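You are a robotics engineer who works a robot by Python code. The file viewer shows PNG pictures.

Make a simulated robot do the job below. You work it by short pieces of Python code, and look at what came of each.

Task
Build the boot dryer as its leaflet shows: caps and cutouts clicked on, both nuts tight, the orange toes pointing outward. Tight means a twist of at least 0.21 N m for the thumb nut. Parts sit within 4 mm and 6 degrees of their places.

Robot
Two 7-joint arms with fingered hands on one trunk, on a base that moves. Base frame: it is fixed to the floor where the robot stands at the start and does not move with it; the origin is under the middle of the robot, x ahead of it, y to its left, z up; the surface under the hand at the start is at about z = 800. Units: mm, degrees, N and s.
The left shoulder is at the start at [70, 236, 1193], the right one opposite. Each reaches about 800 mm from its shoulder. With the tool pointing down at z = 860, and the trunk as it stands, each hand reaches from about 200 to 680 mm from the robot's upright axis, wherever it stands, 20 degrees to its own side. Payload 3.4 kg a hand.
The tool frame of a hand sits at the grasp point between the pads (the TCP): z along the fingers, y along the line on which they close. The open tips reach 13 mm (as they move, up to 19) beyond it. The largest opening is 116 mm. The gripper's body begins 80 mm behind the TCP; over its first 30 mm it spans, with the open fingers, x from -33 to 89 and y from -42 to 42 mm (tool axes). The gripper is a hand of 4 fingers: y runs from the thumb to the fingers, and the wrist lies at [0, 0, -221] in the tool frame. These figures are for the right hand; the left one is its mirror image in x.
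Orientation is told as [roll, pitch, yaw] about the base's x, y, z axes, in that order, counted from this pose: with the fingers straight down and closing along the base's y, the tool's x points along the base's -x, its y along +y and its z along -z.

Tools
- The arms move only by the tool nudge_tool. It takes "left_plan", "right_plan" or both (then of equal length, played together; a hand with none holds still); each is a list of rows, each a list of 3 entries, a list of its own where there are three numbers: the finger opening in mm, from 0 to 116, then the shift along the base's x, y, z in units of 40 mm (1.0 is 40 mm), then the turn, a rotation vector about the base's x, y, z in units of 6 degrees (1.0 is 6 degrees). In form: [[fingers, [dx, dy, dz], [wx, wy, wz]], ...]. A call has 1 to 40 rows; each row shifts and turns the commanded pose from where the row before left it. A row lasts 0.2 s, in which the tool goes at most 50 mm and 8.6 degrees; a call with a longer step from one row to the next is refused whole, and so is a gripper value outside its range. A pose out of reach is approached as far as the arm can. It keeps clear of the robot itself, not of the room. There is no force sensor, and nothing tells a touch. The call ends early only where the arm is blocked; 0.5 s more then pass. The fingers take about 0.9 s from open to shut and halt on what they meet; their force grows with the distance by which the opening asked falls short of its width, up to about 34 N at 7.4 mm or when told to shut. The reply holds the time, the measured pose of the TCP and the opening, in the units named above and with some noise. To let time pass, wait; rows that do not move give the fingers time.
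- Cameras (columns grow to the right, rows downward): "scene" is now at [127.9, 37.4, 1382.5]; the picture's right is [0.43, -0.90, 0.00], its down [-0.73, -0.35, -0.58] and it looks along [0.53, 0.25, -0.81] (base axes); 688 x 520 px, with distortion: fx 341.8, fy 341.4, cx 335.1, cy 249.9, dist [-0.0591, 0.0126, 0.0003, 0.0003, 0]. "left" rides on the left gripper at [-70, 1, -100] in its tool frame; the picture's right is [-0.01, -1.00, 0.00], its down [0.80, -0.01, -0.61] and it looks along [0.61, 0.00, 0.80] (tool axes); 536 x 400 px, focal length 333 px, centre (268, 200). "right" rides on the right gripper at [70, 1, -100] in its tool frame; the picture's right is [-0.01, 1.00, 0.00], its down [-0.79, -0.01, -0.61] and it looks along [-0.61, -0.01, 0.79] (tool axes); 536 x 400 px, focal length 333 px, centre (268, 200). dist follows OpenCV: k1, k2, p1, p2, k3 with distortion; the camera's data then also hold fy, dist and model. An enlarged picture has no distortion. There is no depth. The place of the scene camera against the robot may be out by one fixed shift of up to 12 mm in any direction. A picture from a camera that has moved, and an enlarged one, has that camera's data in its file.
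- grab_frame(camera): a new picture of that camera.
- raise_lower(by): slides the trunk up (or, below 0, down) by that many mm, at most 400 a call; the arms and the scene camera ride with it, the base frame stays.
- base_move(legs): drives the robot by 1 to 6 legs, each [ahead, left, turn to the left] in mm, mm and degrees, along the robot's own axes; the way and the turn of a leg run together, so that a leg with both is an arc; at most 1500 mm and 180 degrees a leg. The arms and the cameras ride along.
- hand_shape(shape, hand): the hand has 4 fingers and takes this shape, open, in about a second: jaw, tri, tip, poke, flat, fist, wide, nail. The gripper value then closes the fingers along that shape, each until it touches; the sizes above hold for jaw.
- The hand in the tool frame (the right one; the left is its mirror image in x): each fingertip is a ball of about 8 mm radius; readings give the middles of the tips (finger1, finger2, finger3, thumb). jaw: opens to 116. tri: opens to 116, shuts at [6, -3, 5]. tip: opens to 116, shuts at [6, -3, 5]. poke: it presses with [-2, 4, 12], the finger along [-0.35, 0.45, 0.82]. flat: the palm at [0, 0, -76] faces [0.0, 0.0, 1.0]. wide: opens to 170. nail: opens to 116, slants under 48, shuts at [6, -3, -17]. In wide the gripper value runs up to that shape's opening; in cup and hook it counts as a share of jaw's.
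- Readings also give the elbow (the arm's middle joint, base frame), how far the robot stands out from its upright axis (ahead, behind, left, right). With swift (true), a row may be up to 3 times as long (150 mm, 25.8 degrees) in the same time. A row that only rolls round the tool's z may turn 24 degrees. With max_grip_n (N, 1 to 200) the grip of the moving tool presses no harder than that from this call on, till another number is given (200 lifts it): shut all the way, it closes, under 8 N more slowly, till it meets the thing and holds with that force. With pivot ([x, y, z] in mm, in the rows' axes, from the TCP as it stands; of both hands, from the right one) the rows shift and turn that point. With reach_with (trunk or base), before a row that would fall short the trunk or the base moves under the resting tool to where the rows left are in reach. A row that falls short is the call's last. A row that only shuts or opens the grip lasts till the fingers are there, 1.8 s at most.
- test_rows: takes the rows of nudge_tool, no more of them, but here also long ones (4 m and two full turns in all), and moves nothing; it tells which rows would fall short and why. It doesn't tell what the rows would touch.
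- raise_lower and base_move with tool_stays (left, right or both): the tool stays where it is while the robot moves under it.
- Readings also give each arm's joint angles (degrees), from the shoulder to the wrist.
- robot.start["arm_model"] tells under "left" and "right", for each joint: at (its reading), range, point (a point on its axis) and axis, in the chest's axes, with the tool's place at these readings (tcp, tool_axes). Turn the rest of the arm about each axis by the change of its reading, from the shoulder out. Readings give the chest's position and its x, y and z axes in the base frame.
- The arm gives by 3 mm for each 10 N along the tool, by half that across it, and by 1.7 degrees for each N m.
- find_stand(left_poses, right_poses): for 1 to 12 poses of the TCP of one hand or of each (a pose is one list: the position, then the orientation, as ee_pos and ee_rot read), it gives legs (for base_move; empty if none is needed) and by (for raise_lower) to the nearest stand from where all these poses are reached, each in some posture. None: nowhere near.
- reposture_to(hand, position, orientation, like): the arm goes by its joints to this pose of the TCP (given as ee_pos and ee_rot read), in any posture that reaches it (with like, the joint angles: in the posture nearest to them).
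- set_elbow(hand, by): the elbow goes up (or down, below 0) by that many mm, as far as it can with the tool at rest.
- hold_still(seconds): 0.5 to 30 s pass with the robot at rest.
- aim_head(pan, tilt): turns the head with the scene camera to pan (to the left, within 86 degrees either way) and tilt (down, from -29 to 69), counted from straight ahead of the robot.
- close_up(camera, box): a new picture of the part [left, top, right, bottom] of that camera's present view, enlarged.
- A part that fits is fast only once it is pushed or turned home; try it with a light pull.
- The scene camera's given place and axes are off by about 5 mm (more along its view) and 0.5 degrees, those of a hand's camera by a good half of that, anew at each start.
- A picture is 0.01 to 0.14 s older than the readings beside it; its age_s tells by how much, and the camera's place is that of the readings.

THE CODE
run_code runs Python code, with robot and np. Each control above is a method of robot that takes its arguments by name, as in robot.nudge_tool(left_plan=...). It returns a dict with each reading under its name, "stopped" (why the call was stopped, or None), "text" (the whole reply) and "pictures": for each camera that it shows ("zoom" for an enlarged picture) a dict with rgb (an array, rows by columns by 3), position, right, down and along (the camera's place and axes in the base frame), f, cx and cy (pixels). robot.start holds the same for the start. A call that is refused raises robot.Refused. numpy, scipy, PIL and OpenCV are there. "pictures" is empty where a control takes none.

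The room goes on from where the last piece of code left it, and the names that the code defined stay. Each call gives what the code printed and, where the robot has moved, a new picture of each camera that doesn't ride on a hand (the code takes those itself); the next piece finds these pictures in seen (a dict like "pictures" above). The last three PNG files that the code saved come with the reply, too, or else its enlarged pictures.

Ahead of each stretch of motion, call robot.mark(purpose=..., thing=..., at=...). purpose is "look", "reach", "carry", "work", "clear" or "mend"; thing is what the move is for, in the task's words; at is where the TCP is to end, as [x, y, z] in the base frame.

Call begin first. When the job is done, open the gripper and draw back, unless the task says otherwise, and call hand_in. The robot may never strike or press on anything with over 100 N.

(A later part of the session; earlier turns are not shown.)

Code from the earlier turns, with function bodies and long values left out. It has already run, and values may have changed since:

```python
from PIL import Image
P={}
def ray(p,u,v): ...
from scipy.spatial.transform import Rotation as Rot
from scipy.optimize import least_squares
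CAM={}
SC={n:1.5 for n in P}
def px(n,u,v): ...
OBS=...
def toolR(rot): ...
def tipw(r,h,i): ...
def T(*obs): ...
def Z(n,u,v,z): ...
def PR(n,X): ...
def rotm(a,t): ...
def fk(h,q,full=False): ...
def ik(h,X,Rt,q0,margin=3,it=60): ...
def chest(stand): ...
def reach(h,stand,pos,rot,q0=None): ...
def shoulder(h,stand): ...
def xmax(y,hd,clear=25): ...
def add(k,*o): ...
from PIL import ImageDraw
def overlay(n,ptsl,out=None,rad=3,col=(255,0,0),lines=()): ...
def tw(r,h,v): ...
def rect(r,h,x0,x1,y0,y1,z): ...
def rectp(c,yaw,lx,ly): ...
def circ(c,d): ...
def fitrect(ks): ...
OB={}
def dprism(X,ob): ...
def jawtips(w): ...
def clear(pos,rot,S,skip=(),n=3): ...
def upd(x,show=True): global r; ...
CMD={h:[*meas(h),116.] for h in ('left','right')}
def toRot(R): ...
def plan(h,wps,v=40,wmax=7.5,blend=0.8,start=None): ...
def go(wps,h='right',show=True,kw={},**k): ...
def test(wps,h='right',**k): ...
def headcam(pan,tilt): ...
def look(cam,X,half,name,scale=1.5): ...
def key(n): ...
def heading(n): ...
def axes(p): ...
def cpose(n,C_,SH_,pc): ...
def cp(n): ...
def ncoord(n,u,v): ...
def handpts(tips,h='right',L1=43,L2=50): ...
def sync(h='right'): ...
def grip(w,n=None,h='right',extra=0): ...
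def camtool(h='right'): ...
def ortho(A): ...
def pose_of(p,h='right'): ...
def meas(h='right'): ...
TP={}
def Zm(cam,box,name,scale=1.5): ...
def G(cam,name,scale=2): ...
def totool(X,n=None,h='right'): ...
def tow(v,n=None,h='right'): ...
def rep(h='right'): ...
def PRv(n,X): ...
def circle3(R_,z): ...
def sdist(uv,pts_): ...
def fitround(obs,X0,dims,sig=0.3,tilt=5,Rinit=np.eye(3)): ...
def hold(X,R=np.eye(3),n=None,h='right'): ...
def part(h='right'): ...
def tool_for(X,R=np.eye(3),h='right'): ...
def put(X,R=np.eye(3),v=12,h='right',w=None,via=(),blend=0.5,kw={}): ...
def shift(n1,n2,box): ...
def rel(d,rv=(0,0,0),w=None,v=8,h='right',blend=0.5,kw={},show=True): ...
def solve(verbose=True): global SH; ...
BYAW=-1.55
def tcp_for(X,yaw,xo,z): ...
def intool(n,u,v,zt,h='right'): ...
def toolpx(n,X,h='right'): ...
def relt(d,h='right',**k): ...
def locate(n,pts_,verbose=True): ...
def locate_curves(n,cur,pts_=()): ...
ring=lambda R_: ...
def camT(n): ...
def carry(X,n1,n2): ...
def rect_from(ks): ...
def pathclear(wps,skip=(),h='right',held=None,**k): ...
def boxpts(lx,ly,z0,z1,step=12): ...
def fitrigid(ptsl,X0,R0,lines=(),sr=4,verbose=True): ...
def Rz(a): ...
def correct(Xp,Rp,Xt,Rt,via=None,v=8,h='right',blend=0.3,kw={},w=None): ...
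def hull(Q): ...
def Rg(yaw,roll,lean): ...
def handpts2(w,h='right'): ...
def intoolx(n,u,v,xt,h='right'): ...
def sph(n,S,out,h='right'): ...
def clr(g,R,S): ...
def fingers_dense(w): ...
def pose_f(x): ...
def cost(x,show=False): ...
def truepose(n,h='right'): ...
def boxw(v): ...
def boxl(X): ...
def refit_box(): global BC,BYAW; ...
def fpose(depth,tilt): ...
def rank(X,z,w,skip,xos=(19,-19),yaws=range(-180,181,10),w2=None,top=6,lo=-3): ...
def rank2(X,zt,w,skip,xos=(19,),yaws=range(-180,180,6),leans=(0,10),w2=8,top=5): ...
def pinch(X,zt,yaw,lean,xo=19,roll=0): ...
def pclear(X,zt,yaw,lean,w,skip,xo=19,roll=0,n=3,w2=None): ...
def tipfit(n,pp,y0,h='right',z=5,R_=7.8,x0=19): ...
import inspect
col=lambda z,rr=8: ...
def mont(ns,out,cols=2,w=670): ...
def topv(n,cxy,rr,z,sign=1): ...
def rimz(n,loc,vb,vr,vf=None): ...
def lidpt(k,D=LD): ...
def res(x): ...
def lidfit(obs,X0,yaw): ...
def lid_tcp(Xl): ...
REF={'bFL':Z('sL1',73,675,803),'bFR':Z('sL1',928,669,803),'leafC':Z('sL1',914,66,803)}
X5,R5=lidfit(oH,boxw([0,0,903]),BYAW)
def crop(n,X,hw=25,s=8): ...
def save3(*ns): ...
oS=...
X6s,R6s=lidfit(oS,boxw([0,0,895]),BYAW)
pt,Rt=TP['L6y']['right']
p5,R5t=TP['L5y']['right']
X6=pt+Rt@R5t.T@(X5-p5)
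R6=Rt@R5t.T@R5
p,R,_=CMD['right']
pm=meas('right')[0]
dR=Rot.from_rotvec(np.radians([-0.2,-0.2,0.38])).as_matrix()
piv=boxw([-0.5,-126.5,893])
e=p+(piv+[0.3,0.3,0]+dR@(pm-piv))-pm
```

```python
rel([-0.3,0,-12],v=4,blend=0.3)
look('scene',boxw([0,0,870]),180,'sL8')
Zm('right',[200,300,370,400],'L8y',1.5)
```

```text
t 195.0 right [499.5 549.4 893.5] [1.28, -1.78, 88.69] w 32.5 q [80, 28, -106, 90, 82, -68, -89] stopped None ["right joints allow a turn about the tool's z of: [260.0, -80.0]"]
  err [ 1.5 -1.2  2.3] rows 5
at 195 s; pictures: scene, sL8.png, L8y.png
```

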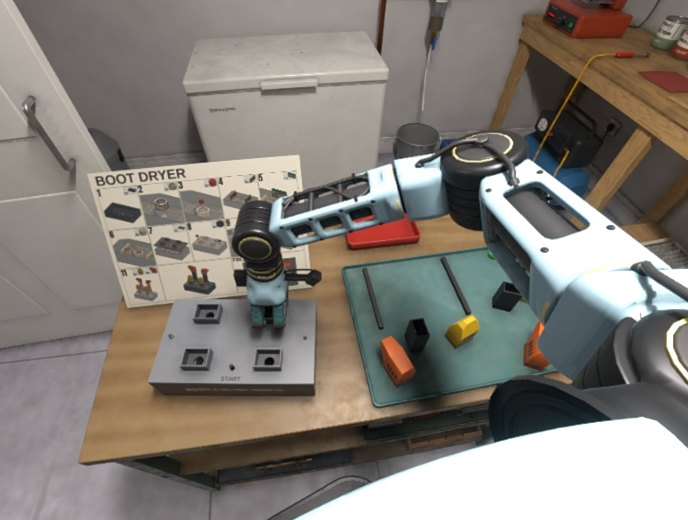

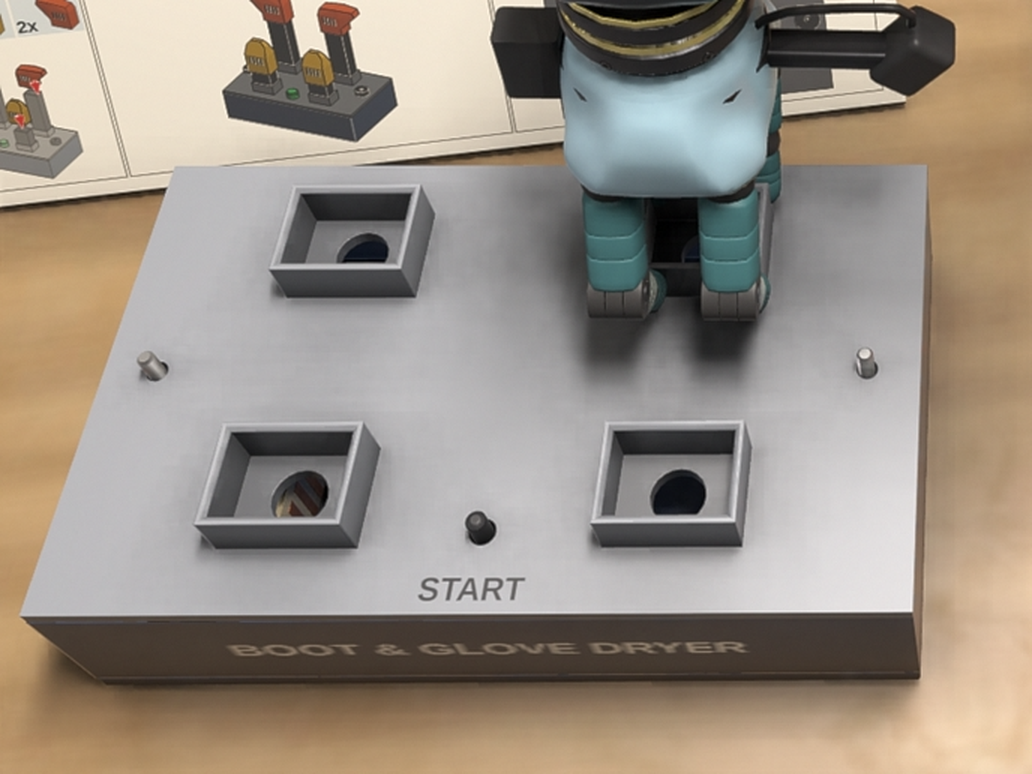

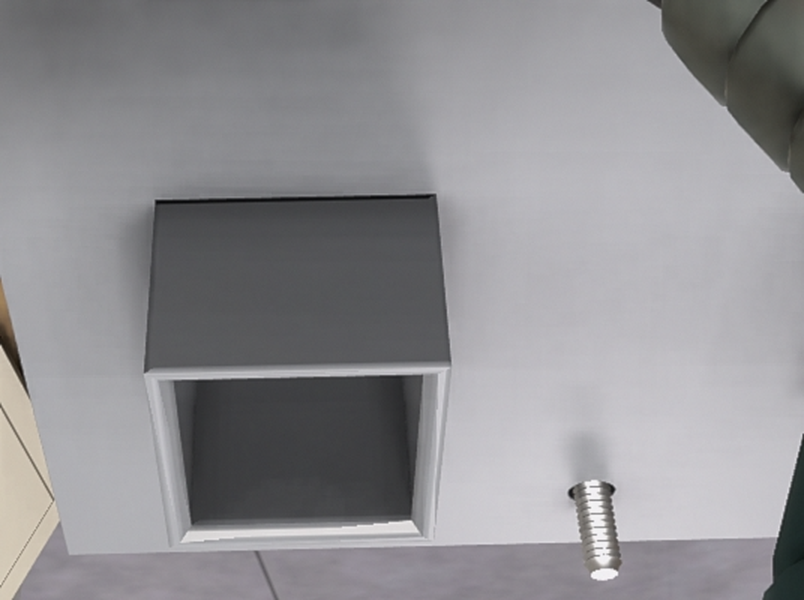

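```python
for k in ('slotL','slotR','slotF','cpostL','cpostR','postL','postR','postS','redon','heatL','heatR','filtin','cutLon','cutRon','floor','wallF','wallB','wallL','wallR'): OB.pop(k,None)
def rectb(cx,cy,a,b): return np.array([boxw([cx+sx*a,cy+sy*b,0])[:2] for sx,sy in ((-1,1),(-1,-1),(1,-1),(1,1))])
OB['boxlid']=(rectb(0,0,85,145),800,876)
for k,(sx,sy) in dict(sFL=(-1,1),sFR=(-1,-1),sBL=(1,1),sBR=(1,-1)).items(): OB[k]=(rectb(46*sx,64*sy,17.45,23.5),876,897.6)
for k in ('nut1','nut2','green','t1','t2','rimR','rimB','o2','y1'): print(k,np.round(OB[k][0],0).tolist()[:6],OB[k][1:])
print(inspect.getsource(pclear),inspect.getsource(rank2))
print([n for n in P if CAM[n]=='right' and TP.get(n) and TP[n]['right'][0][1]<120])
print([o for k in ('nut1','nut2') for o in OBS.get(k,[])])
```

```text
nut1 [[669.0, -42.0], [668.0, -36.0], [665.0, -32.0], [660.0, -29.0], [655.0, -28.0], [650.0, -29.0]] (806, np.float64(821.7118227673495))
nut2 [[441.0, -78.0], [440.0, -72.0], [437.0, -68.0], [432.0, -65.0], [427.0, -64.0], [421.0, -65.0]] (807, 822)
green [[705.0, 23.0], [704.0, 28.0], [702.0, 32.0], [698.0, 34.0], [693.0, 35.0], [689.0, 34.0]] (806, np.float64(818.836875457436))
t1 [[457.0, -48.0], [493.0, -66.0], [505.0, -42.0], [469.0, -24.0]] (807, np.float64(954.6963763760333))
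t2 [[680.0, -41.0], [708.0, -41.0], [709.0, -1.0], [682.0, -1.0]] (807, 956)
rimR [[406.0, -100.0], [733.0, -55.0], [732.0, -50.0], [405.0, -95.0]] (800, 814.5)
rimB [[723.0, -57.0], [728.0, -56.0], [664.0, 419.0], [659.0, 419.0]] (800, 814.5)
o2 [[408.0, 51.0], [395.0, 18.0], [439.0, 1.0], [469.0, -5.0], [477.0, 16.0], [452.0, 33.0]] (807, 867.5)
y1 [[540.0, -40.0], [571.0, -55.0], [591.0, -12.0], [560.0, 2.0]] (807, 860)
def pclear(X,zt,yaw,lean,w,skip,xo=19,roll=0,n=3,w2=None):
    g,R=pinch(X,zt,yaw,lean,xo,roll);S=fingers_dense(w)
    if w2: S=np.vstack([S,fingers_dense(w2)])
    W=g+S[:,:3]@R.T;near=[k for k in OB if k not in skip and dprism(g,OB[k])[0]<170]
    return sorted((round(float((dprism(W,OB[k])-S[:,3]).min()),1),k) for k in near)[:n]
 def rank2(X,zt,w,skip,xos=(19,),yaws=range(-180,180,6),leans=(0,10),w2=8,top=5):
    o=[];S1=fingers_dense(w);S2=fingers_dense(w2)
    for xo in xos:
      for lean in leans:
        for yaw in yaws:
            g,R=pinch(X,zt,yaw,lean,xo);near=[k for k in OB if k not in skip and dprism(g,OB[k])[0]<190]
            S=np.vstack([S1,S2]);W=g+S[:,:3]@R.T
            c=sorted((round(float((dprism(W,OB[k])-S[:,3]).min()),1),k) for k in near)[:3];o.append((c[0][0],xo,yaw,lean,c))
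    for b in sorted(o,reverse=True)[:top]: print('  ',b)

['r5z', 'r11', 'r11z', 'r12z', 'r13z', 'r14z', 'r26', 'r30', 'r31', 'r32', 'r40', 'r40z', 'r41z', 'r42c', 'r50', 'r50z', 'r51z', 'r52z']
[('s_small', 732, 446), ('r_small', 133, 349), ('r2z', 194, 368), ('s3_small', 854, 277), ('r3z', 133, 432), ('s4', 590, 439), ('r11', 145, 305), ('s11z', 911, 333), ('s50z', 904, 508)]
at 195 s; pictures: none, as the robot has not moved
```

```python
N1=np.array([655.3,-41.8,821.5]);N2=np.array([427,-78,821.5])
for n in P:
    if n.startswith(('r','s')) and n not in ('rz1',):
        for nm,X in (('n1',N1),('n2',N2)):
            try:
                q=cp(n);d=(X-q['position'])@q['along'];u,v=PR(n,X)/SC[n];H,W=P[n]['rgb'].shape[:2]
                if d>0 and 15<u<W-15 and 15<v<H-15 and 27*q['f']/d>45: print(n,nm,round(27*q['f']/d),int(u),int(v),end=' | ')
            except Exception as e: pass
print()
def pose4(X,zt,yaw,lean=0,roll=0,xo=0):
    R=toolR([0,0,yaw])@rotm([0,1,0],np.radians(lean))@rotm([1,0,0],np.radians(roll))
    return np.array([X[0],X[1],zt])-R@[xo,0,4.5],R
def rank4(X,zt,w,skip,xos=(0,),leans=(0,),rolls=(0,),yaws=range(-180,180,6),top=6,w2=8):
    S=np.vstack([fingers_dense(w),fingers_dense(w2)]);o=[]
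    near=[k for k in OB if k not in skip and dprism(np.array([X[0],X[1],zt]),OB[k])[0]<170]
    for xo in xos:
      for lean in leans:
        for roll in rolls:
          for yaw in yaws:
            g,R=pose4(X,zt,yaw,lean,roll,xo);W=g+S[:,:3]@R.T
            c=sorted([(round(float((dprism(W,OB[k])-S[:,3]).min()),1),k) for k in near]+[(round(float((W[:,2]-S[:,3]).min()-806.3)+2,1),'floor+2')])[:3];o.append((c[0][0],xo,yaw,lean,roll,c))
    for b in sorted(o,reverse=True)[:top]: print('  ',b)
for nm,X in (('nut1',N1),('nut2',N2)):
    print(nm,'four tips');rank4(X,816.5,26,(nm,),rolls=(-15,0,15))
    print(nm,'pair');rank4(X,816.5,38,(nm,),xos=(19,),leans=(0,-10,-20),w2=24);rank4(X,816.5,38,(nm,),xos=(-19,),leans=(0,10,20),w2=24)
```

```text
s_small n1 72 487 297 | r_small n1 75 88 232 | s_right n1 50 461 46 | s_right n2 61 428 436 | r2z n1 63 129 245 | s3_small n1 70 569 184 | r3z n1 84 88 287 | s4 n1 67 394 293 | r4z n1 82 93 276 | r5z n1 82 95 274 | r11 n1 46 72 152 | s11 n1 69 514 344 | s11z n1 69 608 220 | s12z n1 70 608 221 | s14z n1 69 608 221 | r30 n2 48 46 256 | r31 n2 52 34 292 | r32 n2 52 34 292 | r40 n1 45 174 293 | s40z n1 65 543 160 | s41z n1 65 543 160 | s50z n1 65 602 337 | s51z n1 65 604 336 | 
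nut1 four tips
   (-5.9, 0, 24, 0, 0, [(-5.9, 't2'), (-5.7, 'rimR'), (3.7, 'floor+2')])
   (-6.5, 0, 30, 0, 0, [(-6.5, 't2'), (-6.4, 'rimR'), (3.7, 'floor+2')])
   (-6.8, 0, 18, 0, 0, [(-6.8, 't2'), (-6.5, 'rimR'), (3.7, 'floor+2')])
   (-7.5, 0, 12, 0, 0, [(-7.5, 't2'), (-6.5, 'rimR'), (3.7, 'floor+2')])
   (-7.7, 0, 0, 0, 0, [(-7.7, 't2'), (-6.5, 'rimR'), (3.7, 'floor+2')])
   (-7.8, 0, 6, 0, 15, [(-7.8, 't2'), (-1.7, 'floor+2'), (-1.0, 'rimR')])
nut1 pair
   (-6.2, 19, -102, 0, 0, [(-6.2, 't2'), (-4.8, 'rimR'), (3.7, 'floor+2')])
   (-6.4, 19, 162, 0, 0, [(-6.4, 'rimR'), (-1.3, 't2'), (3.7, 'floor+2')])
   (-6.5, 19, 168, 0, 0, [(-6.5, 'rimR'), (-5.1, 't2'), (3.7, 'floor+2')])
   (-6.5, 19, 156, 0, 0, [(-6.5, 'rimR'), (-2.7, 't2'), (3.7, 'floor+2')])
   (-6.5, 19, -108, 0, 0, [(-6.5, 'rimR'), (-2.9, 't2'), (3.7, 'floor+2')])
   (-6.7, 19, 24, -20, 0, [(-6.7, 't2'), (-6.5, 'rimR'), (3.7, 'floor+2')])
   (-6.2, -19, 78, 0, 0, [(-6.2, 't2'), (-4.8, 'rimR'), (3.7, 'floor+2')])
   (-6.2, -19, 60, 0, 0, [(-6.2, 'rimR'), (0.7, 't2'), (3.7, 'floor+2')])
   (-6.4, -19, -18, 0, 0, [(-6.4, 'rimR'), (2.1, 't2'), (3.7, 'floor+2')])
   (-6.5, -19, 72, 0, 0, [(-6.5, 'rimR'), (-2.9, 't2'), (3.7, 'floor+2')])
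   (-6.5, -19, 66, 0, 0, [(-6.5, 'rimR'), (-0.4, 't2'), (3.7, 'floor+2')])
   (-6.5, -19, 54, 0, 0, [(-6.5, 'rimR'), (2.1, 't2'), (3.7, 'floor+2')])
nut2 four tips
   (-2.3, 0, 54, 0, 15, [(-2.3, 'rimR'), (-1.7, 'floor+2'), (8.5, 't1')])
   (-2.3, 0, -126, 0, -15, [(-2.3, 'rimR'), (-1.7, 'floor+2'), (8.5, 't1')])
   (-2.5, 0, 60, 0, 15, [(-2.5, 'rimR'), (-1.7, 'floor+2'), (8.1, 't1')])
   (-2.5, 0, -120, 0, -15, [(-2.5, 'rimR'), (-1.7, 'floor+2'), (8.1, 't1')])
   (-2.6, 0, 48, 0, 15, [(-2.6, 'rimR'), (-1.7, 'floor+2'), (9.0, 't1')])
   (-2.6, 0, -132, 0, -15, [(-2.6, 'rimR'), (-1.7, 'floor+2'), (5.4, 't1')])
nut2 pair
   (3.7, 19, -84, 0, 0, [(3.7, 'floor+2'), (4.4, 't1'), (4.8, 'rimR')])
   (2.0, 19, -90, 0, 0, [(2.0, 'rimR'), (3.7, 'floor+2'), (8.8, 't1')])
   (0.4, 19, -78, 0, 0, [(0.4, 't1'), (3.7, 'floor+2'), (4.1, 'rimR')])
   (-0.7, 19, -96, 0, 0, [(-0.7, 'rimR'), (3.7, 'floor+2'), (13.3, 't1')])
   (-3.3, 19, -72, 0, 0, [(-3.3, 't1'), (1.3, 'rimR'), (3.7, 'floor+2')])
   (-3.3, 19, -102, 0, 0, [(-3.3, 'rimR'), (3.7, 'floor+2'), (10.3, 't1')])
   (3.7, -19, 96, 0, 0, [(3.7, 'floor+2'), (4.4, 't1'), (4.8, 'rimR')])
   (2.0, -19, 90, 0, 0, [(2.0, 'rimR'), (3.7, 'floor+2'), (8.8, 't1')])
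   (0.4, -19, 102, 0, 0, [(0.4, 't1'), (3.7, 'floor+2'), (4.1, 'rimR')])
   (-0.7, -19, 84, 0, 0, [(-0.7, 'rimR'), (3.7, 'floor+2'), (13.3, 't1')])
   (-3.3, -19, 108, 0, 0, [(-3.3, 't1'), (1.3, 'rimR'), (3.7, 'floor+2')])
   (-3.3, -19, 78, 0, 0, [(-3.3, 'rimR'), (3.7, 'floor+2'), (18.0, 't1')])
at 195 s; pictures: none, as the robot has not moved
```

```python
def cropX(n,X,hmm,size=500,gam=0.7,marks=()):
    q=cp(n);d=(X-q['position'])@q['along'];hw=int(hmm*q['f']/d);u,v=PR(n,X)/SC[n];u,v=int(u),int(v)
    im=Image.fromarray(P[n]['rgb']).crop((u-hw,v-hw,u+hw,v+hw)).resize((size,size),Image.BICUBIC).point(lambda t:int(255*(t/255)**gam))
    s=size/(2*hw);dr=ImageDraw.Draw(im);dr.text((4,4),n,fill=(255,255,0))
    for L in marks: dr.line([tuple((PR(n,Y)/SC[n]-[u-hw,v-hw])*s) for Y in L],fill=(255,0,0))
    CROP[n]=(u-hw,v-hw,s);return im
CROP={}
def unc(n,u,v): u0,v0,s=CROP[n];return (n,(u0+u/s)*SC[n],(v0+v/s)*SC[n])
def sheet(items,out,cols=3,size=500,**k):
    M=Image.new('RGB',(size*cols,size*((len(items)+cols-1)//cols)))
    for i,(n,X,h) in enumerate(items): M.paste(cropX(n,X,h,size,**k),((i%cols)*size,(i//cols)*size))
    M.save(out+'.png')
def edge(k,z=None): 
    Q,z0,z1=OB[k];Q=np.vstack([Q,Q[:1]]);return np.column_stack([Q,np.full(len(Q),z1 if z is None else z)])
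mk=[edge('rimR'),edge('t2',807),edge('t1',807)]
sheet([('r5z',N1,50),('s4',N1,50),('r40',N1,50),('s_right',N2,50),('r30',N2,50),('r31',N2,50)],'m1',marks=mk)
```

```text
at 195 s; pictures: m1.png
```

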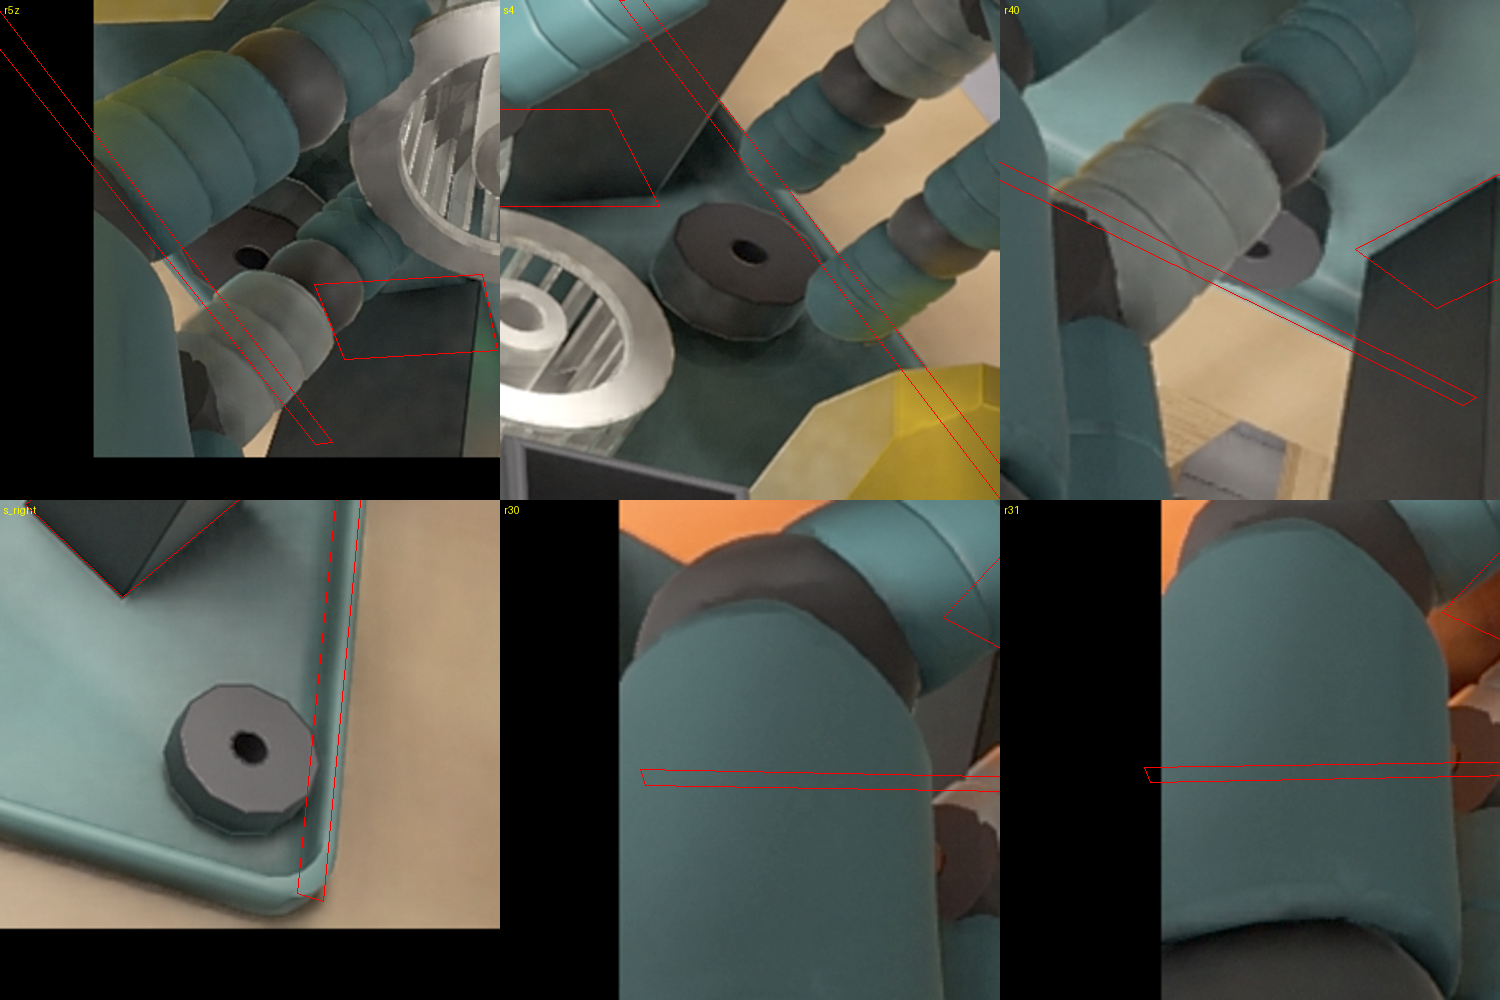

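```python
print('nut2 top',Z(*unc('s_right',249,248),821.5))
for uv in ((0,312),(150,350),(270,385),(322,350),(345,100)): print(np.round(Z(*unc('s_right',*uv),814),1))
print('nut size',[np.round(np.linalg.norm(Z(*unc('s_right',*uv),821.5)-Z(*unc('s_right',249,248),821.5)),1) for uv in ((180,230),(192,200),(220,185),(255,185),(290,202),(313,235),(319,268),(308,298),(280,313),(243,311),(207,293),(185,262))])
for nm,X in (('nut1',N1),('nut2',N2)):
    print(nm,'four tips');rank4(X,822.5,20,(nm,'rimR'),leans=(-5,0,5),top=4)
    print(nm,'pair');rank4(X,822.5,36,(nm,'rimR'),xos=(19,),leans=(0,-10),w2=24,top=4);rank4(X,822.5,36,(nm,'rimR'),xos=(-19,),leans=(0,10),w2=24,top=4)
p,R,_=CMD['right']
for tgt in (boxw([0,126,890]),boxw([0,-126,890])):
    rows,end,Y=plan('right',[(p+[0,0,60],None,None),(tgt+[0,0,40],[0,0,88],None),(tgt,None,None)],v=150,wmax=30,blend=0)
    for sgn,n in ((1,16),(-1,42)):
        x=robot.test_rows(right_plan=rows+[[30,[0,0,0],[0,0,sgn*2.]]]*(n//2))
        print(np.round(tgt),sgn,len(rows),x['text'][:300].replace('\n',' '))
```

```text
nut2 top [427.4 -77.7 821.5]
[396.4 -37.5 814. ]
[401.8 -66.4 814. ]
[405.  -89.5 814. ]
[416.6 -97.1 814. ]
[472.4 -89.4 814. ]
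nut size [np.float64(13.5), np.float64(13.7), np.float64(13.7), np.float64(14.0), np.float64(14.2), np.float64(13.7), np.float64(13.7), np.float64(14.0), np.float64(13.8), np.float64(13.6), np.float64(14.0), np.float64(13.7)]
nut1 four tips
   (0.4, 0, 12, -5, 0, [(0.4, 't2'), (8.0, 'floor+2'), (19.9, 'y1t')])
   (-0.3, 0, 6, -5, 0, [(-0.3, 't2'), (8.0, 'floor+2'), (18.2, 'y1t')])
   (-0.5, 0, 18, -5, 0, [(-0.5, 't2'), (8.0, 'floor+2'), (20.6, 'y1')])
   (-1.7, 0, 0, -5, 0, [(-1.7, 't2'), (8.0, 'floor+2'), (17.7, 'y1t')])
nut1 pair
   (-1.3, 19, 162, 0, 0, [(-1.3, 't2'), (9.7, 'floor+2'), (26.8, 'y1')])
   (-2.6, 19, 156, 0, 0, [(-2.6, 't2'), (9.7, 'floor+2'), (24.5, 'y1')])
   (-2.9, 19, -108, 0, 0, [(-2.9, 't2'), (9.7, 'floor+2'), (15.8, 'y1')])
   (-5.1, 19, 168, 0, 0, [(-5.1, 't2'), (9.7, 'floor+2'), (23.8, 'y1')])
   (9.7, -19, 12, 0, 0, [(9.7, 'floor+2'), (10.0, 'y1'), (11.0, 't2')])
   (9.7, -19, 6, 0, 0, [(9.7, 'floor+2'), (10.9, 't2'), (14.2, 'y1')])
   (9.7, -19, 0, 0, 0, [(9.7, 'floor+2'), (10.9, 't2'), (18.1, 'y1')])
   (8.6, -19, -6, 0, 0, [(8.6, 't2'), (9.7, 'floor+2'), (21.3, 'y1')])
nut2 four tips
   (9.7, 0, 54, 0, 0, [(9.7, 'floor+2'), (9.7, 't1'), (38.7, 'o2')])
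   (9.7, 0, 36, 0, 0, [(9.7, 'floor+2'), (9.7, 't1'), (28.8, 'o2')])
   (9.2, 0, 48, 0, 0, [(9.2, 't1'), (9.7, 'floor+2'), (35.0, 'o2')])
   (9.1, 0, 42, 0, 0, [(9.1, 't1'), (9.7, 'floor+2'), (31.7, 'o2')])
nut2 pair
   (9.7, 19, -96, 0, 0, [(9.7, 'floor+2'), (13.5, 't1'), (45.5, 'o2')])
   (9.7, 19, -102, 0, 0, [(9.7, 'floor+2'), (10.3, 't1'), (45.4, 'o2')])
   (9.1, 19, 168, 0, 0, [(9.1, 't1'), (9.7, 'floor+2'), (22.5, 'o2')])
   (9.0, 19, -90, 0, 0, [(9.0, 't1'), (9.7, 'floor+2'), (46.2, 'o2')])
   (9.7, -19, 84, 0, 0, [(9.7, 'floor+2'), (13.5, 't1'), (67.2, 'o2')])
   (9.7, -19, 78, 0, 0, [(9.7, 'floor+2'), (18.0, 't1'), (71.3, 'o2')])
   (9.7, -19, 72, 0, 0, [(9.7, 'floor+2'), (21.2, 't1'), (70.4, 'o2')])
   (9.7, -19, 66, 0, 0, [(9.7, 'floor+2'), (24.5, 't1'), (65.7, 'o2')])
[458. 740. 890.] 1 3 right hand would fall short: row 3, 4, 5, 6, 7, 8, 9, 10, 11 (row 3: the arm would meet the robot's body; short by 3.0 mm and 0.0 degrees; the last pose is in reach with the trunk moved by -50.0 mm; with reach_with the robot looks for a place from which the rows are in reach) right fingertips at the
[458. 740. 890.] -1 3 right hand would fall short: row 3, 4, 5, 6, 7, 8, 9, 10, 11, 12, 13, 14, 15, 16, 17, 18, 19, 20, 21, 22, 23, 24 (row 3: the arm would meet the robot's body; short by 3.0 mm and 0.0 degrees; the last pose is in reach with the trunk moved by -50.0 mm; with reach_with the robot looks for a place from 
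[452. 489. 890.] 1 2 every row is in reach right fingertips at the last pose, as now bent (base frame): [[473.0, 468.0, 885.0], [435.0, 465.0, 885.0], [432.0, 509.0, 885.0], [470.0, 512.0, 886.0]]
[452. 489. 890.] -1 2 every row is in reach right fingertips at the last pose, as now bent (base frame): [[477.0, 473.0, 885.0], [440.0, 462.0, 885.0], [428.0, 504.0, 885.0], [465.0, 515.0, 886.0]]
at 195 s; pictures: scene
```

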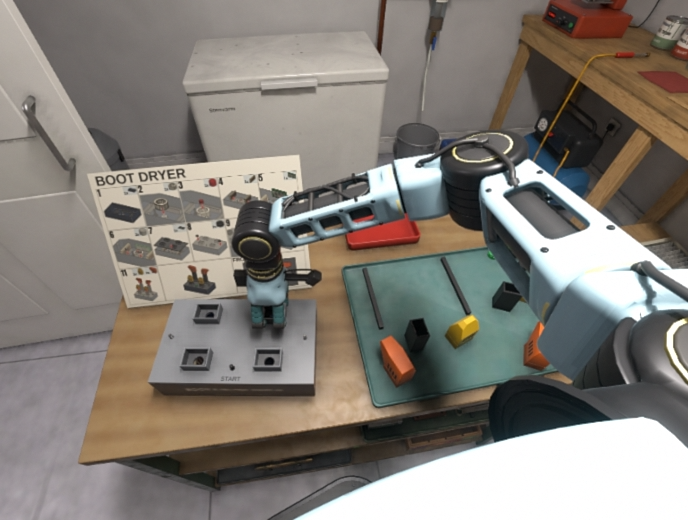

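```python
p,R,_=CMD['right']
N2=np.array([427.4,-77.7,821.5]);g,Rg=pose4(N2,821.5,45)
wp=[(p+[0,0,2],None,46,1.5),(p+[0,0,45],None,48,20),([450,330,960],[0,0,75],30),([405,-20,975],Rg,20),(g+[-8,-4,110],None,None,30),(g+[0,0,32],None,None,22)]
test(wp,v=48);print(pathclear(wp,v=48,skip=('sBR',)))
robot.mark(purpose='clear',thing='lid',at=(p+[0,0,45]).tolist())
rows,end,Y=plan('right',wp,v=48);print(np.round(Y[:8,[2,6]],1).tolist())
```

```text
25 every row is in reach
right fingertips at the last pose, as now bent (base frame): [[399.0, -76.0, 853.0], [426.0, -49.0, 853.0], [457.0, -80.0, 853.0], [431.0, -107.0, 854.0]]
(-6.4, 't1', 24)
[[891.2, 20.0], [891.4, 21.5], [892.5, 29.7], [899.1, 41.1], [914.1, 46.6], [930.3, 46.8], [940.1, 44.5], [945.6, 40.9]]
at 195 s; pictures: scene
```

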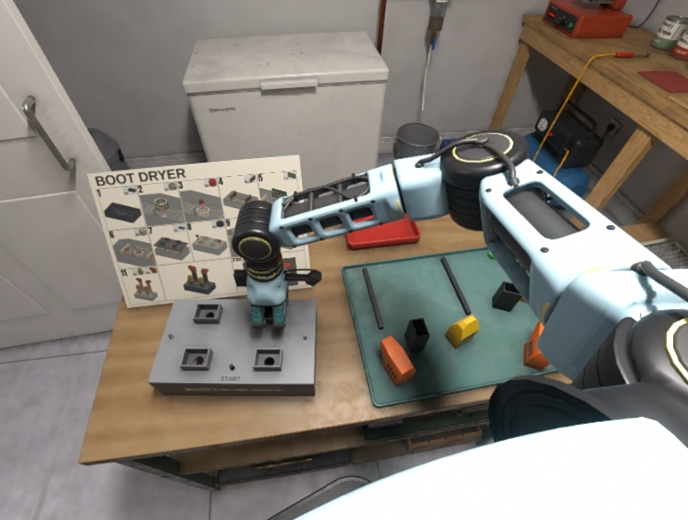

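```python
def tooltri(obs,h='right'):
    rs=[]
    for n,u,v in obs:
        p,R=TP[n][h];o,d=ray(cp(n),*px(n,u,v));rs.append((R.T@(o-p),R.T@d))
    A=sum(np.eye(3)-np.outer(d,d) for o,d in rs);b=sum((np.eye(3)-np.outer(d,d))@o for o,d in rs);X=np.linalg.solve(A,b)
    return np.round(X,1),[round(float(np.linalg.norm(np.cross(X-o,d))),1) for o,d in rs]
print(tooltri([('sL4',549,88),('sL8',508,97)]),tooltri([('sL4',562,3),('sL8',493,44)]))
look('scene',meas('right')[0]+[0,0,130],110,'sH')
names=[n for n in P if CAM[n]=='scene' and n in TP]
def vis(n):
    p,R=TP[n]['right'];X=p+R@[-35,0,-105];u,v=PR(n,X)/SC[n];H,W=P[n]['rgb'].shape[:2];return 60<u<W-60 and 60<v<H-60 and P[n]['f']>600
good=[n for n in names if vis(n)];print([(n,int(toRot(TP[n]['right'][1])[2])) for n in good])
```

```text
(array([-52.7,   4.5, -92.5]), [1.0, 1.0]) (array([ -52.7,    1.8, -124.9]), [5.4, 5.4])
[('s29y', -2), ('s30z', -68), ('s31z', -69), ('s32z', -69), ('s34z', -94), ('s35z', -94), ('s36z', -94), ('s37z', -94), ('s38z', -94), ('sH', 88)]
at 195 s; pictures: sH.png
```

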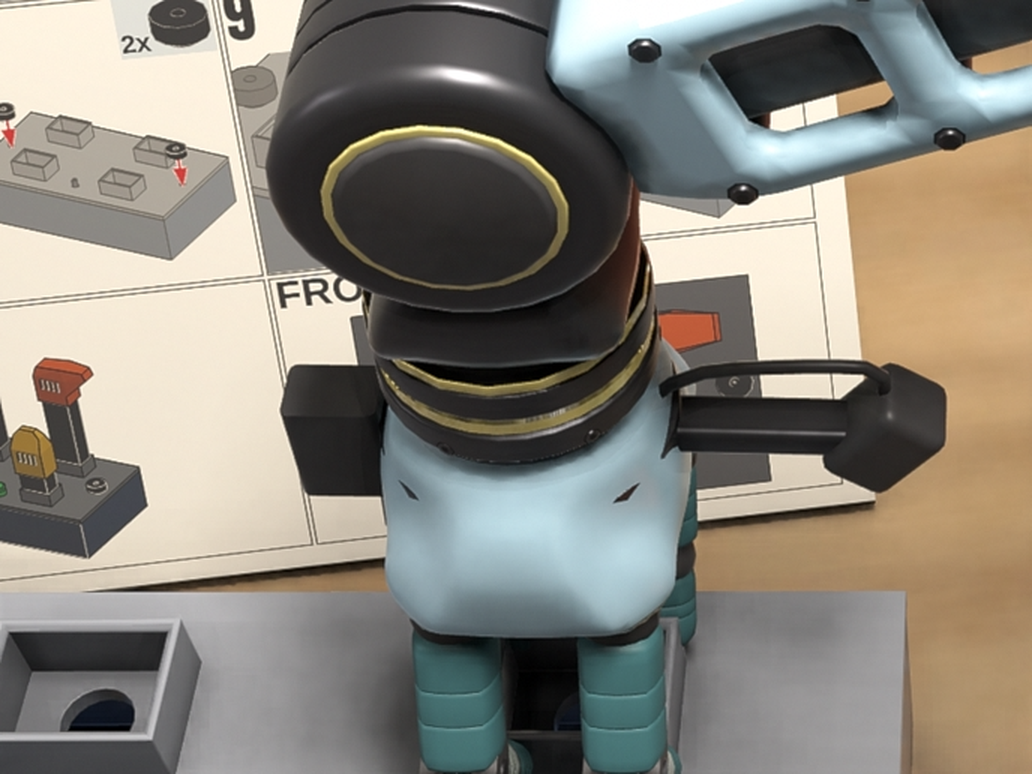

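```python
_fd=fingers_dense
def fingers_dense(w):
    S=_fd(w);return np.vstack([S,[[x,y,z,6] for x in (-37,-47) for y in (-3,3) for z in (-97,-110,-122)]])
def pathclear(wps,skip=(),h='right',held=None,**k):
    rows,end,Y=plan(h,wps,**k);R=CMD[h][1].copy();best={}
    for i,row in enumerate(rows):
        R=Rot.from_rotvec(np.radians(np.array(row[2])*6)).as_matrix()@R
        S=fingers_dense(row[0])
        if held is not None: S=np.vstack([S,held])
        for c,nm in clear(Y[i+1,:3],toRot(R),S,skip=skip,n=3):
            if c<best.get(nm,(99,))[0]: best[nm]=(c,i)
    return sorted((v[0],k_,v[1]) for k_,v in best.items())[:4]
OB['rimF']=(np.array([[401,-97],[406,-96],[340,380],[335,379.]]),800,814.3)
p,R,_=CMD['right']
g,Rg=pose4(N2,821,68,xo=-20.4)
wp=[(p+[0,0,1.5],None,46,0.8),(p+[0,0,45],None,48,20),([450,330,965],[0,0,80],40),([410,-20,985],Rg,36),(g+[-4,-4,110],None,None,30),(g+[0,0,30],None,None,22)]
test(wp,v=48);c=pathclear(wp,v=48,skip=('sBR',));print(c)
if c[0][0]>3:
    robot.mark(purpose='reach',thing='thumb nut',at=g.tolist())
    go(wp,v=48,kw={'max_grip_n':200})
    G('right','N1')
    look('right',N2+[0,0,-5],40,'N1z')
    look('scene',N2,60,'sN1')
```

```text
27 every row is in reach
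right fingertips at the last pose, as now bent (base frame): [[393.0, -106.0, 851.0], [407.0, -71.0, 850.0], [448.0, -87.0, 850.0], [434.0, -122.0, 851.0]]
[(1.1, 'boxlid', 0), (5.0, 't1', 19), (22.7, 'nut2', 26), (28.0, 'rimR', 26)]
at 195 s; pictures: scene
```

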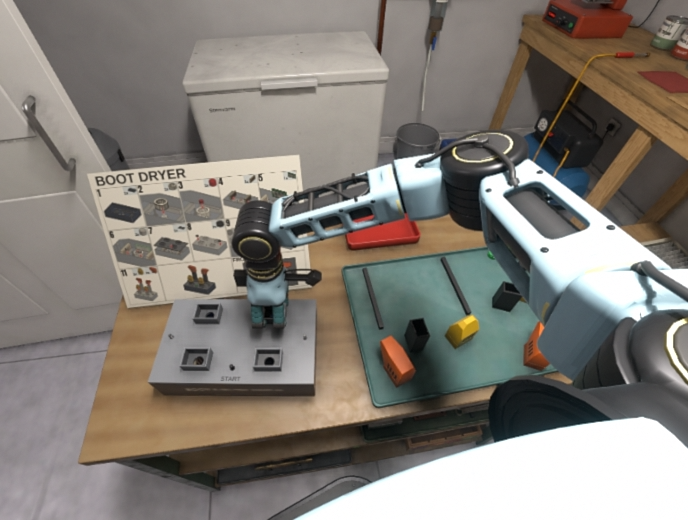

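```python
wp=[(p+[0,0,1.5],None,46,0.8),(p+[0,0,45],None,48,20),([440,330,965],[0,0,80],40),([398,-40,990],Rg,36),(g+[-5,-4,110],None,None,30),(g+[0,0,30],None,None,22)]
c=pathclear(wp,v=48,skip=('sBR','boxlid'));print(c)
if c[0][0]>9:
    robot.mark(purpose='reach',thing='thumb nut',at=g.tolist())
    go(wp,v=48,kw={'max_grip_n':200})
    G('right','N1')
    look('right',N2+[0,0,-5],40,'N1z')
    look('scene',N2,60,'sN1')
```

```text
[(11.7, 't1', 26), (22.7, 'nut2', 26), (28.0, 'rimR', 26), (30.6, 'sFR', 2)]
t 201.5 right [419.7 -95.  854.5] [0.14, 0.37, 68.2] w 36.5 q [100, 127, -128, 88, 84, -59, -169] stopped None ["right joints allow a turn about the tool's z of: [350.0, 0.0]"]
  err [-0.   1.6 -1. ] rows 27
at 201 s; pictures: scene, N1.png, N1z.png, sN1.png
```

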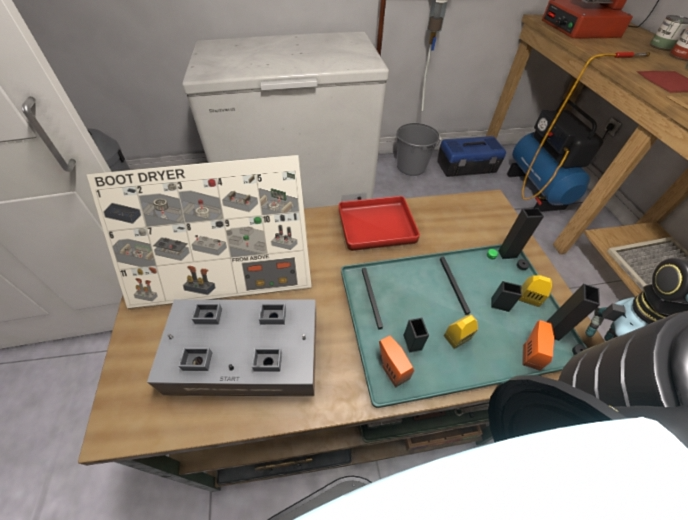

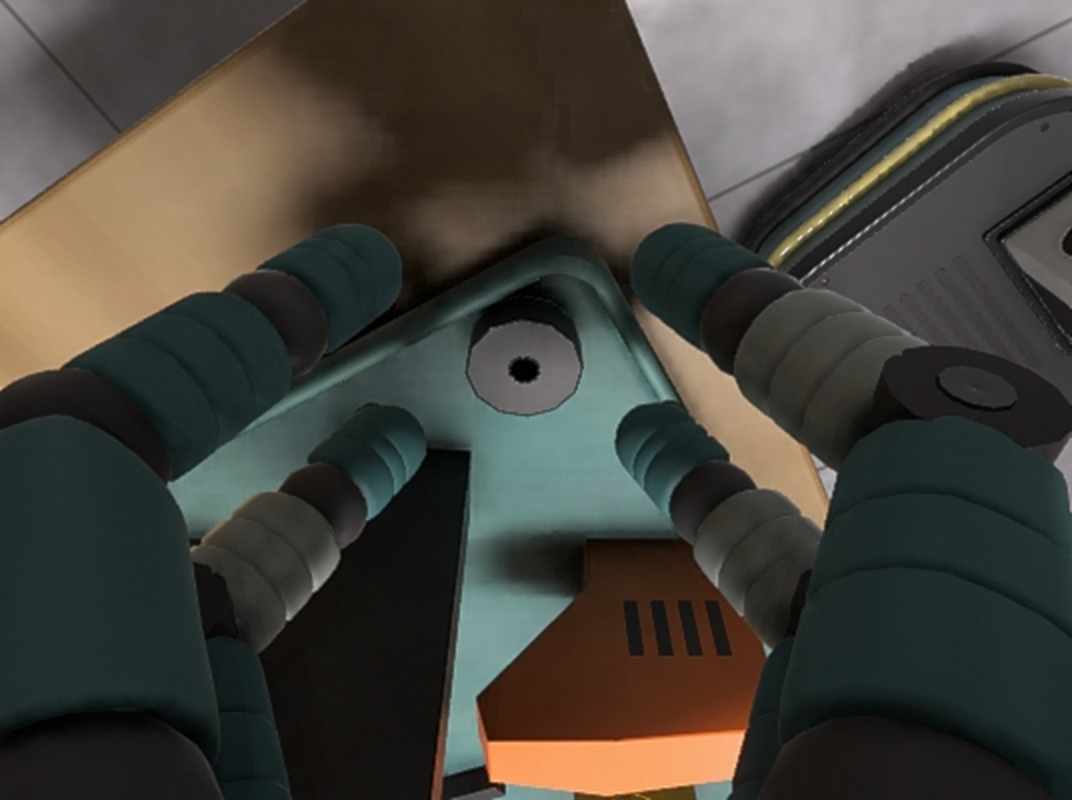

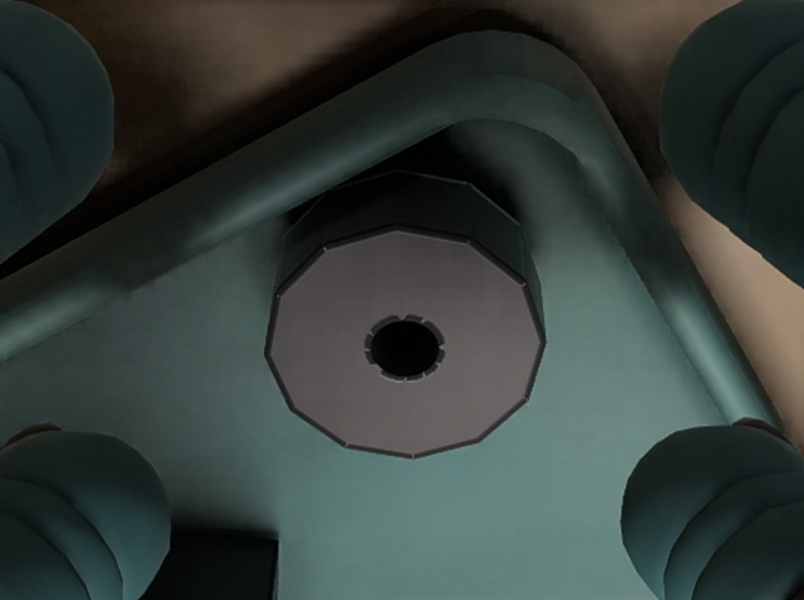

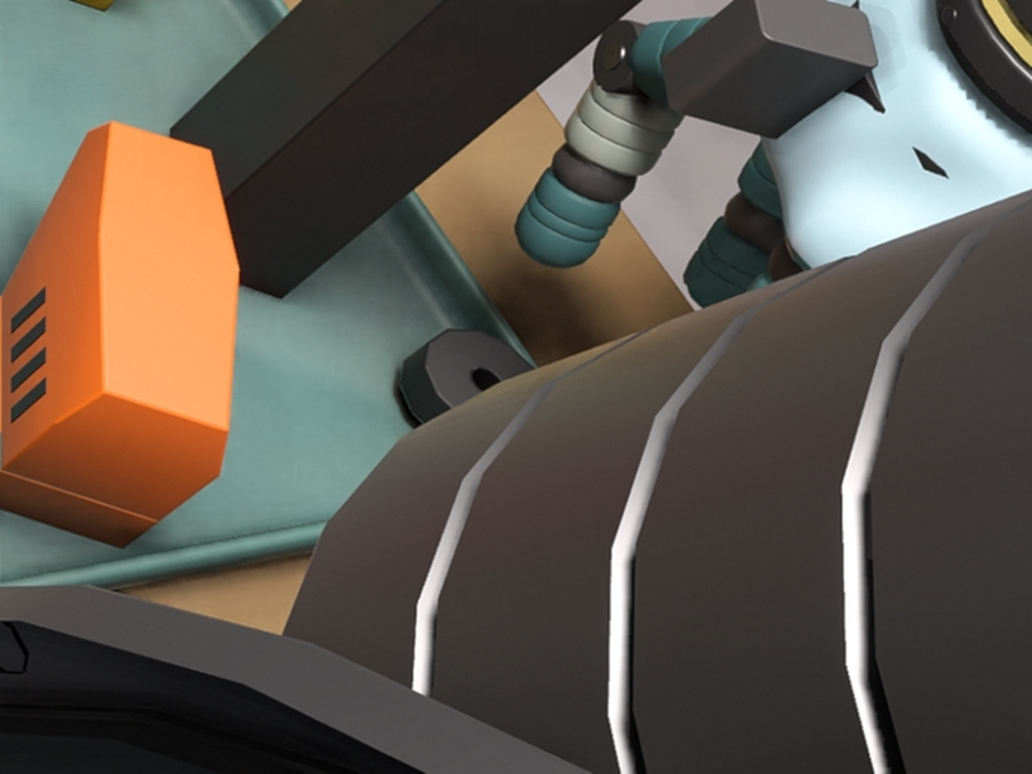

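```python
top=[(545,341),(526,286),(470,239),(396,225),(325,247),(277,296),(265,355),(291,411),(346,447),(414,458),(481,442),(529,400)]
bot=[(None),(517,222),(468,181),(399,170),(330,190),(284,238)]
def nutfit(n,top,bot,X0,Rr=None,H=None,free_tilt=False,z=None):
    def un(x):
        return x[:3],x[3],(Rr or x[4]),(H or x[5]),Rot.from_rotvec(np.radians([x[6],x[7],0])).as_matrix()
    def res(x):
        X,a,R_,h,Rt=un(x);o=[]
        for L,zz in ((top,0),(bot,-h)):
            for i,uv in enumerate(L):
                if uv is None: continue
                t=np.radians(a+30*i);o+=list((PR(n,X+Rt@[R_*np.cos(t),R_*np.sin(t),zz])-uv)/1.5)
        o+=list(x[6:8]/(5 if free_tilt else 0.01));o+=[(x[4]-14)/3,(x[5]-14)/5]
        if z is not None: o.append((x[2]-z)/0.05)
        return o
    best=None
    for a0 in range(0,360,60):
        s=least_squares(res,[*X0,a0,14,14,0,0],loss='soft_l1')
        if best is None or s.cost<best.cost: best=s
    x=best.x;print('nut',np.round(x,2).tolist(),'cost',round(best.cost,1));return un(x)
X,a,R_,h,_=nutfit('N1z',top,bot,N2,Rr=14)
X2,a,R_,h,_=nutfit('N1z',top,bot,N2,z=820.5)
print('scene hole ray',T(('N1z',405,348),('sN1',488,381)))
pt,Rt=truepose('N1z');print(Rt.T@(X-pt),Rt.T@(X2-pt))
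print(tipfit('N1z',[(170,510),(160,560),(150,465),(120,440)],-26,x0=-19),tipfit('N1z',[(621,520),(632,565),(640,468),(675,435)],26,x0=-19))
print(tipfit('N1z',[(114,110),(100,50),(105,165),(60,8)],-26),tipfit('N1z',[(660,110),(675,45),(672,165),(720,5)],26))
print('t1 foot',Z('N1',470,451,806.3),OB['t1'][0][0])
look('scene',boxw([0,0,870]),180,'sB1')
look('scene',[670,-10,830],90,'sT1')
look('scene',[500,130,840],200,'sT2')
```

```text
nut [428.45, -74.56, 820.13, 161.16, 14.0, 11.35, 0.0, -0.0] cost 7.4
nut [428.35, -74.79, 820.5, 161.16, 13.96, 11.32, 0.0, -0.0] cost 7.4
scene hole ray (array([427.3, -76.6, 823.1]), [0.4, 0.4])
[-22.4  -0.6  34.2] [-22.2  -0.6  33.8]
(array([-19.8, -27.9]), array([ 0.1, -0.1, -0. , -0. ])) (array([-20. ,  25.8]), array([ 0. ,  0.1, -0.2,  0.1]))
(array([ 18.4, -27.7]), array([-0.2,  0. ,  0.2,  0.1])) (array([18.2, 25.8]), array([-0.1,  0.1,  0.1, -0. ]))
t1 foot [457.5 -46.1 806.3] [456.9 -48.4]
at 201 s; pictures: sB1.png, sT1.png, sT2.png
```

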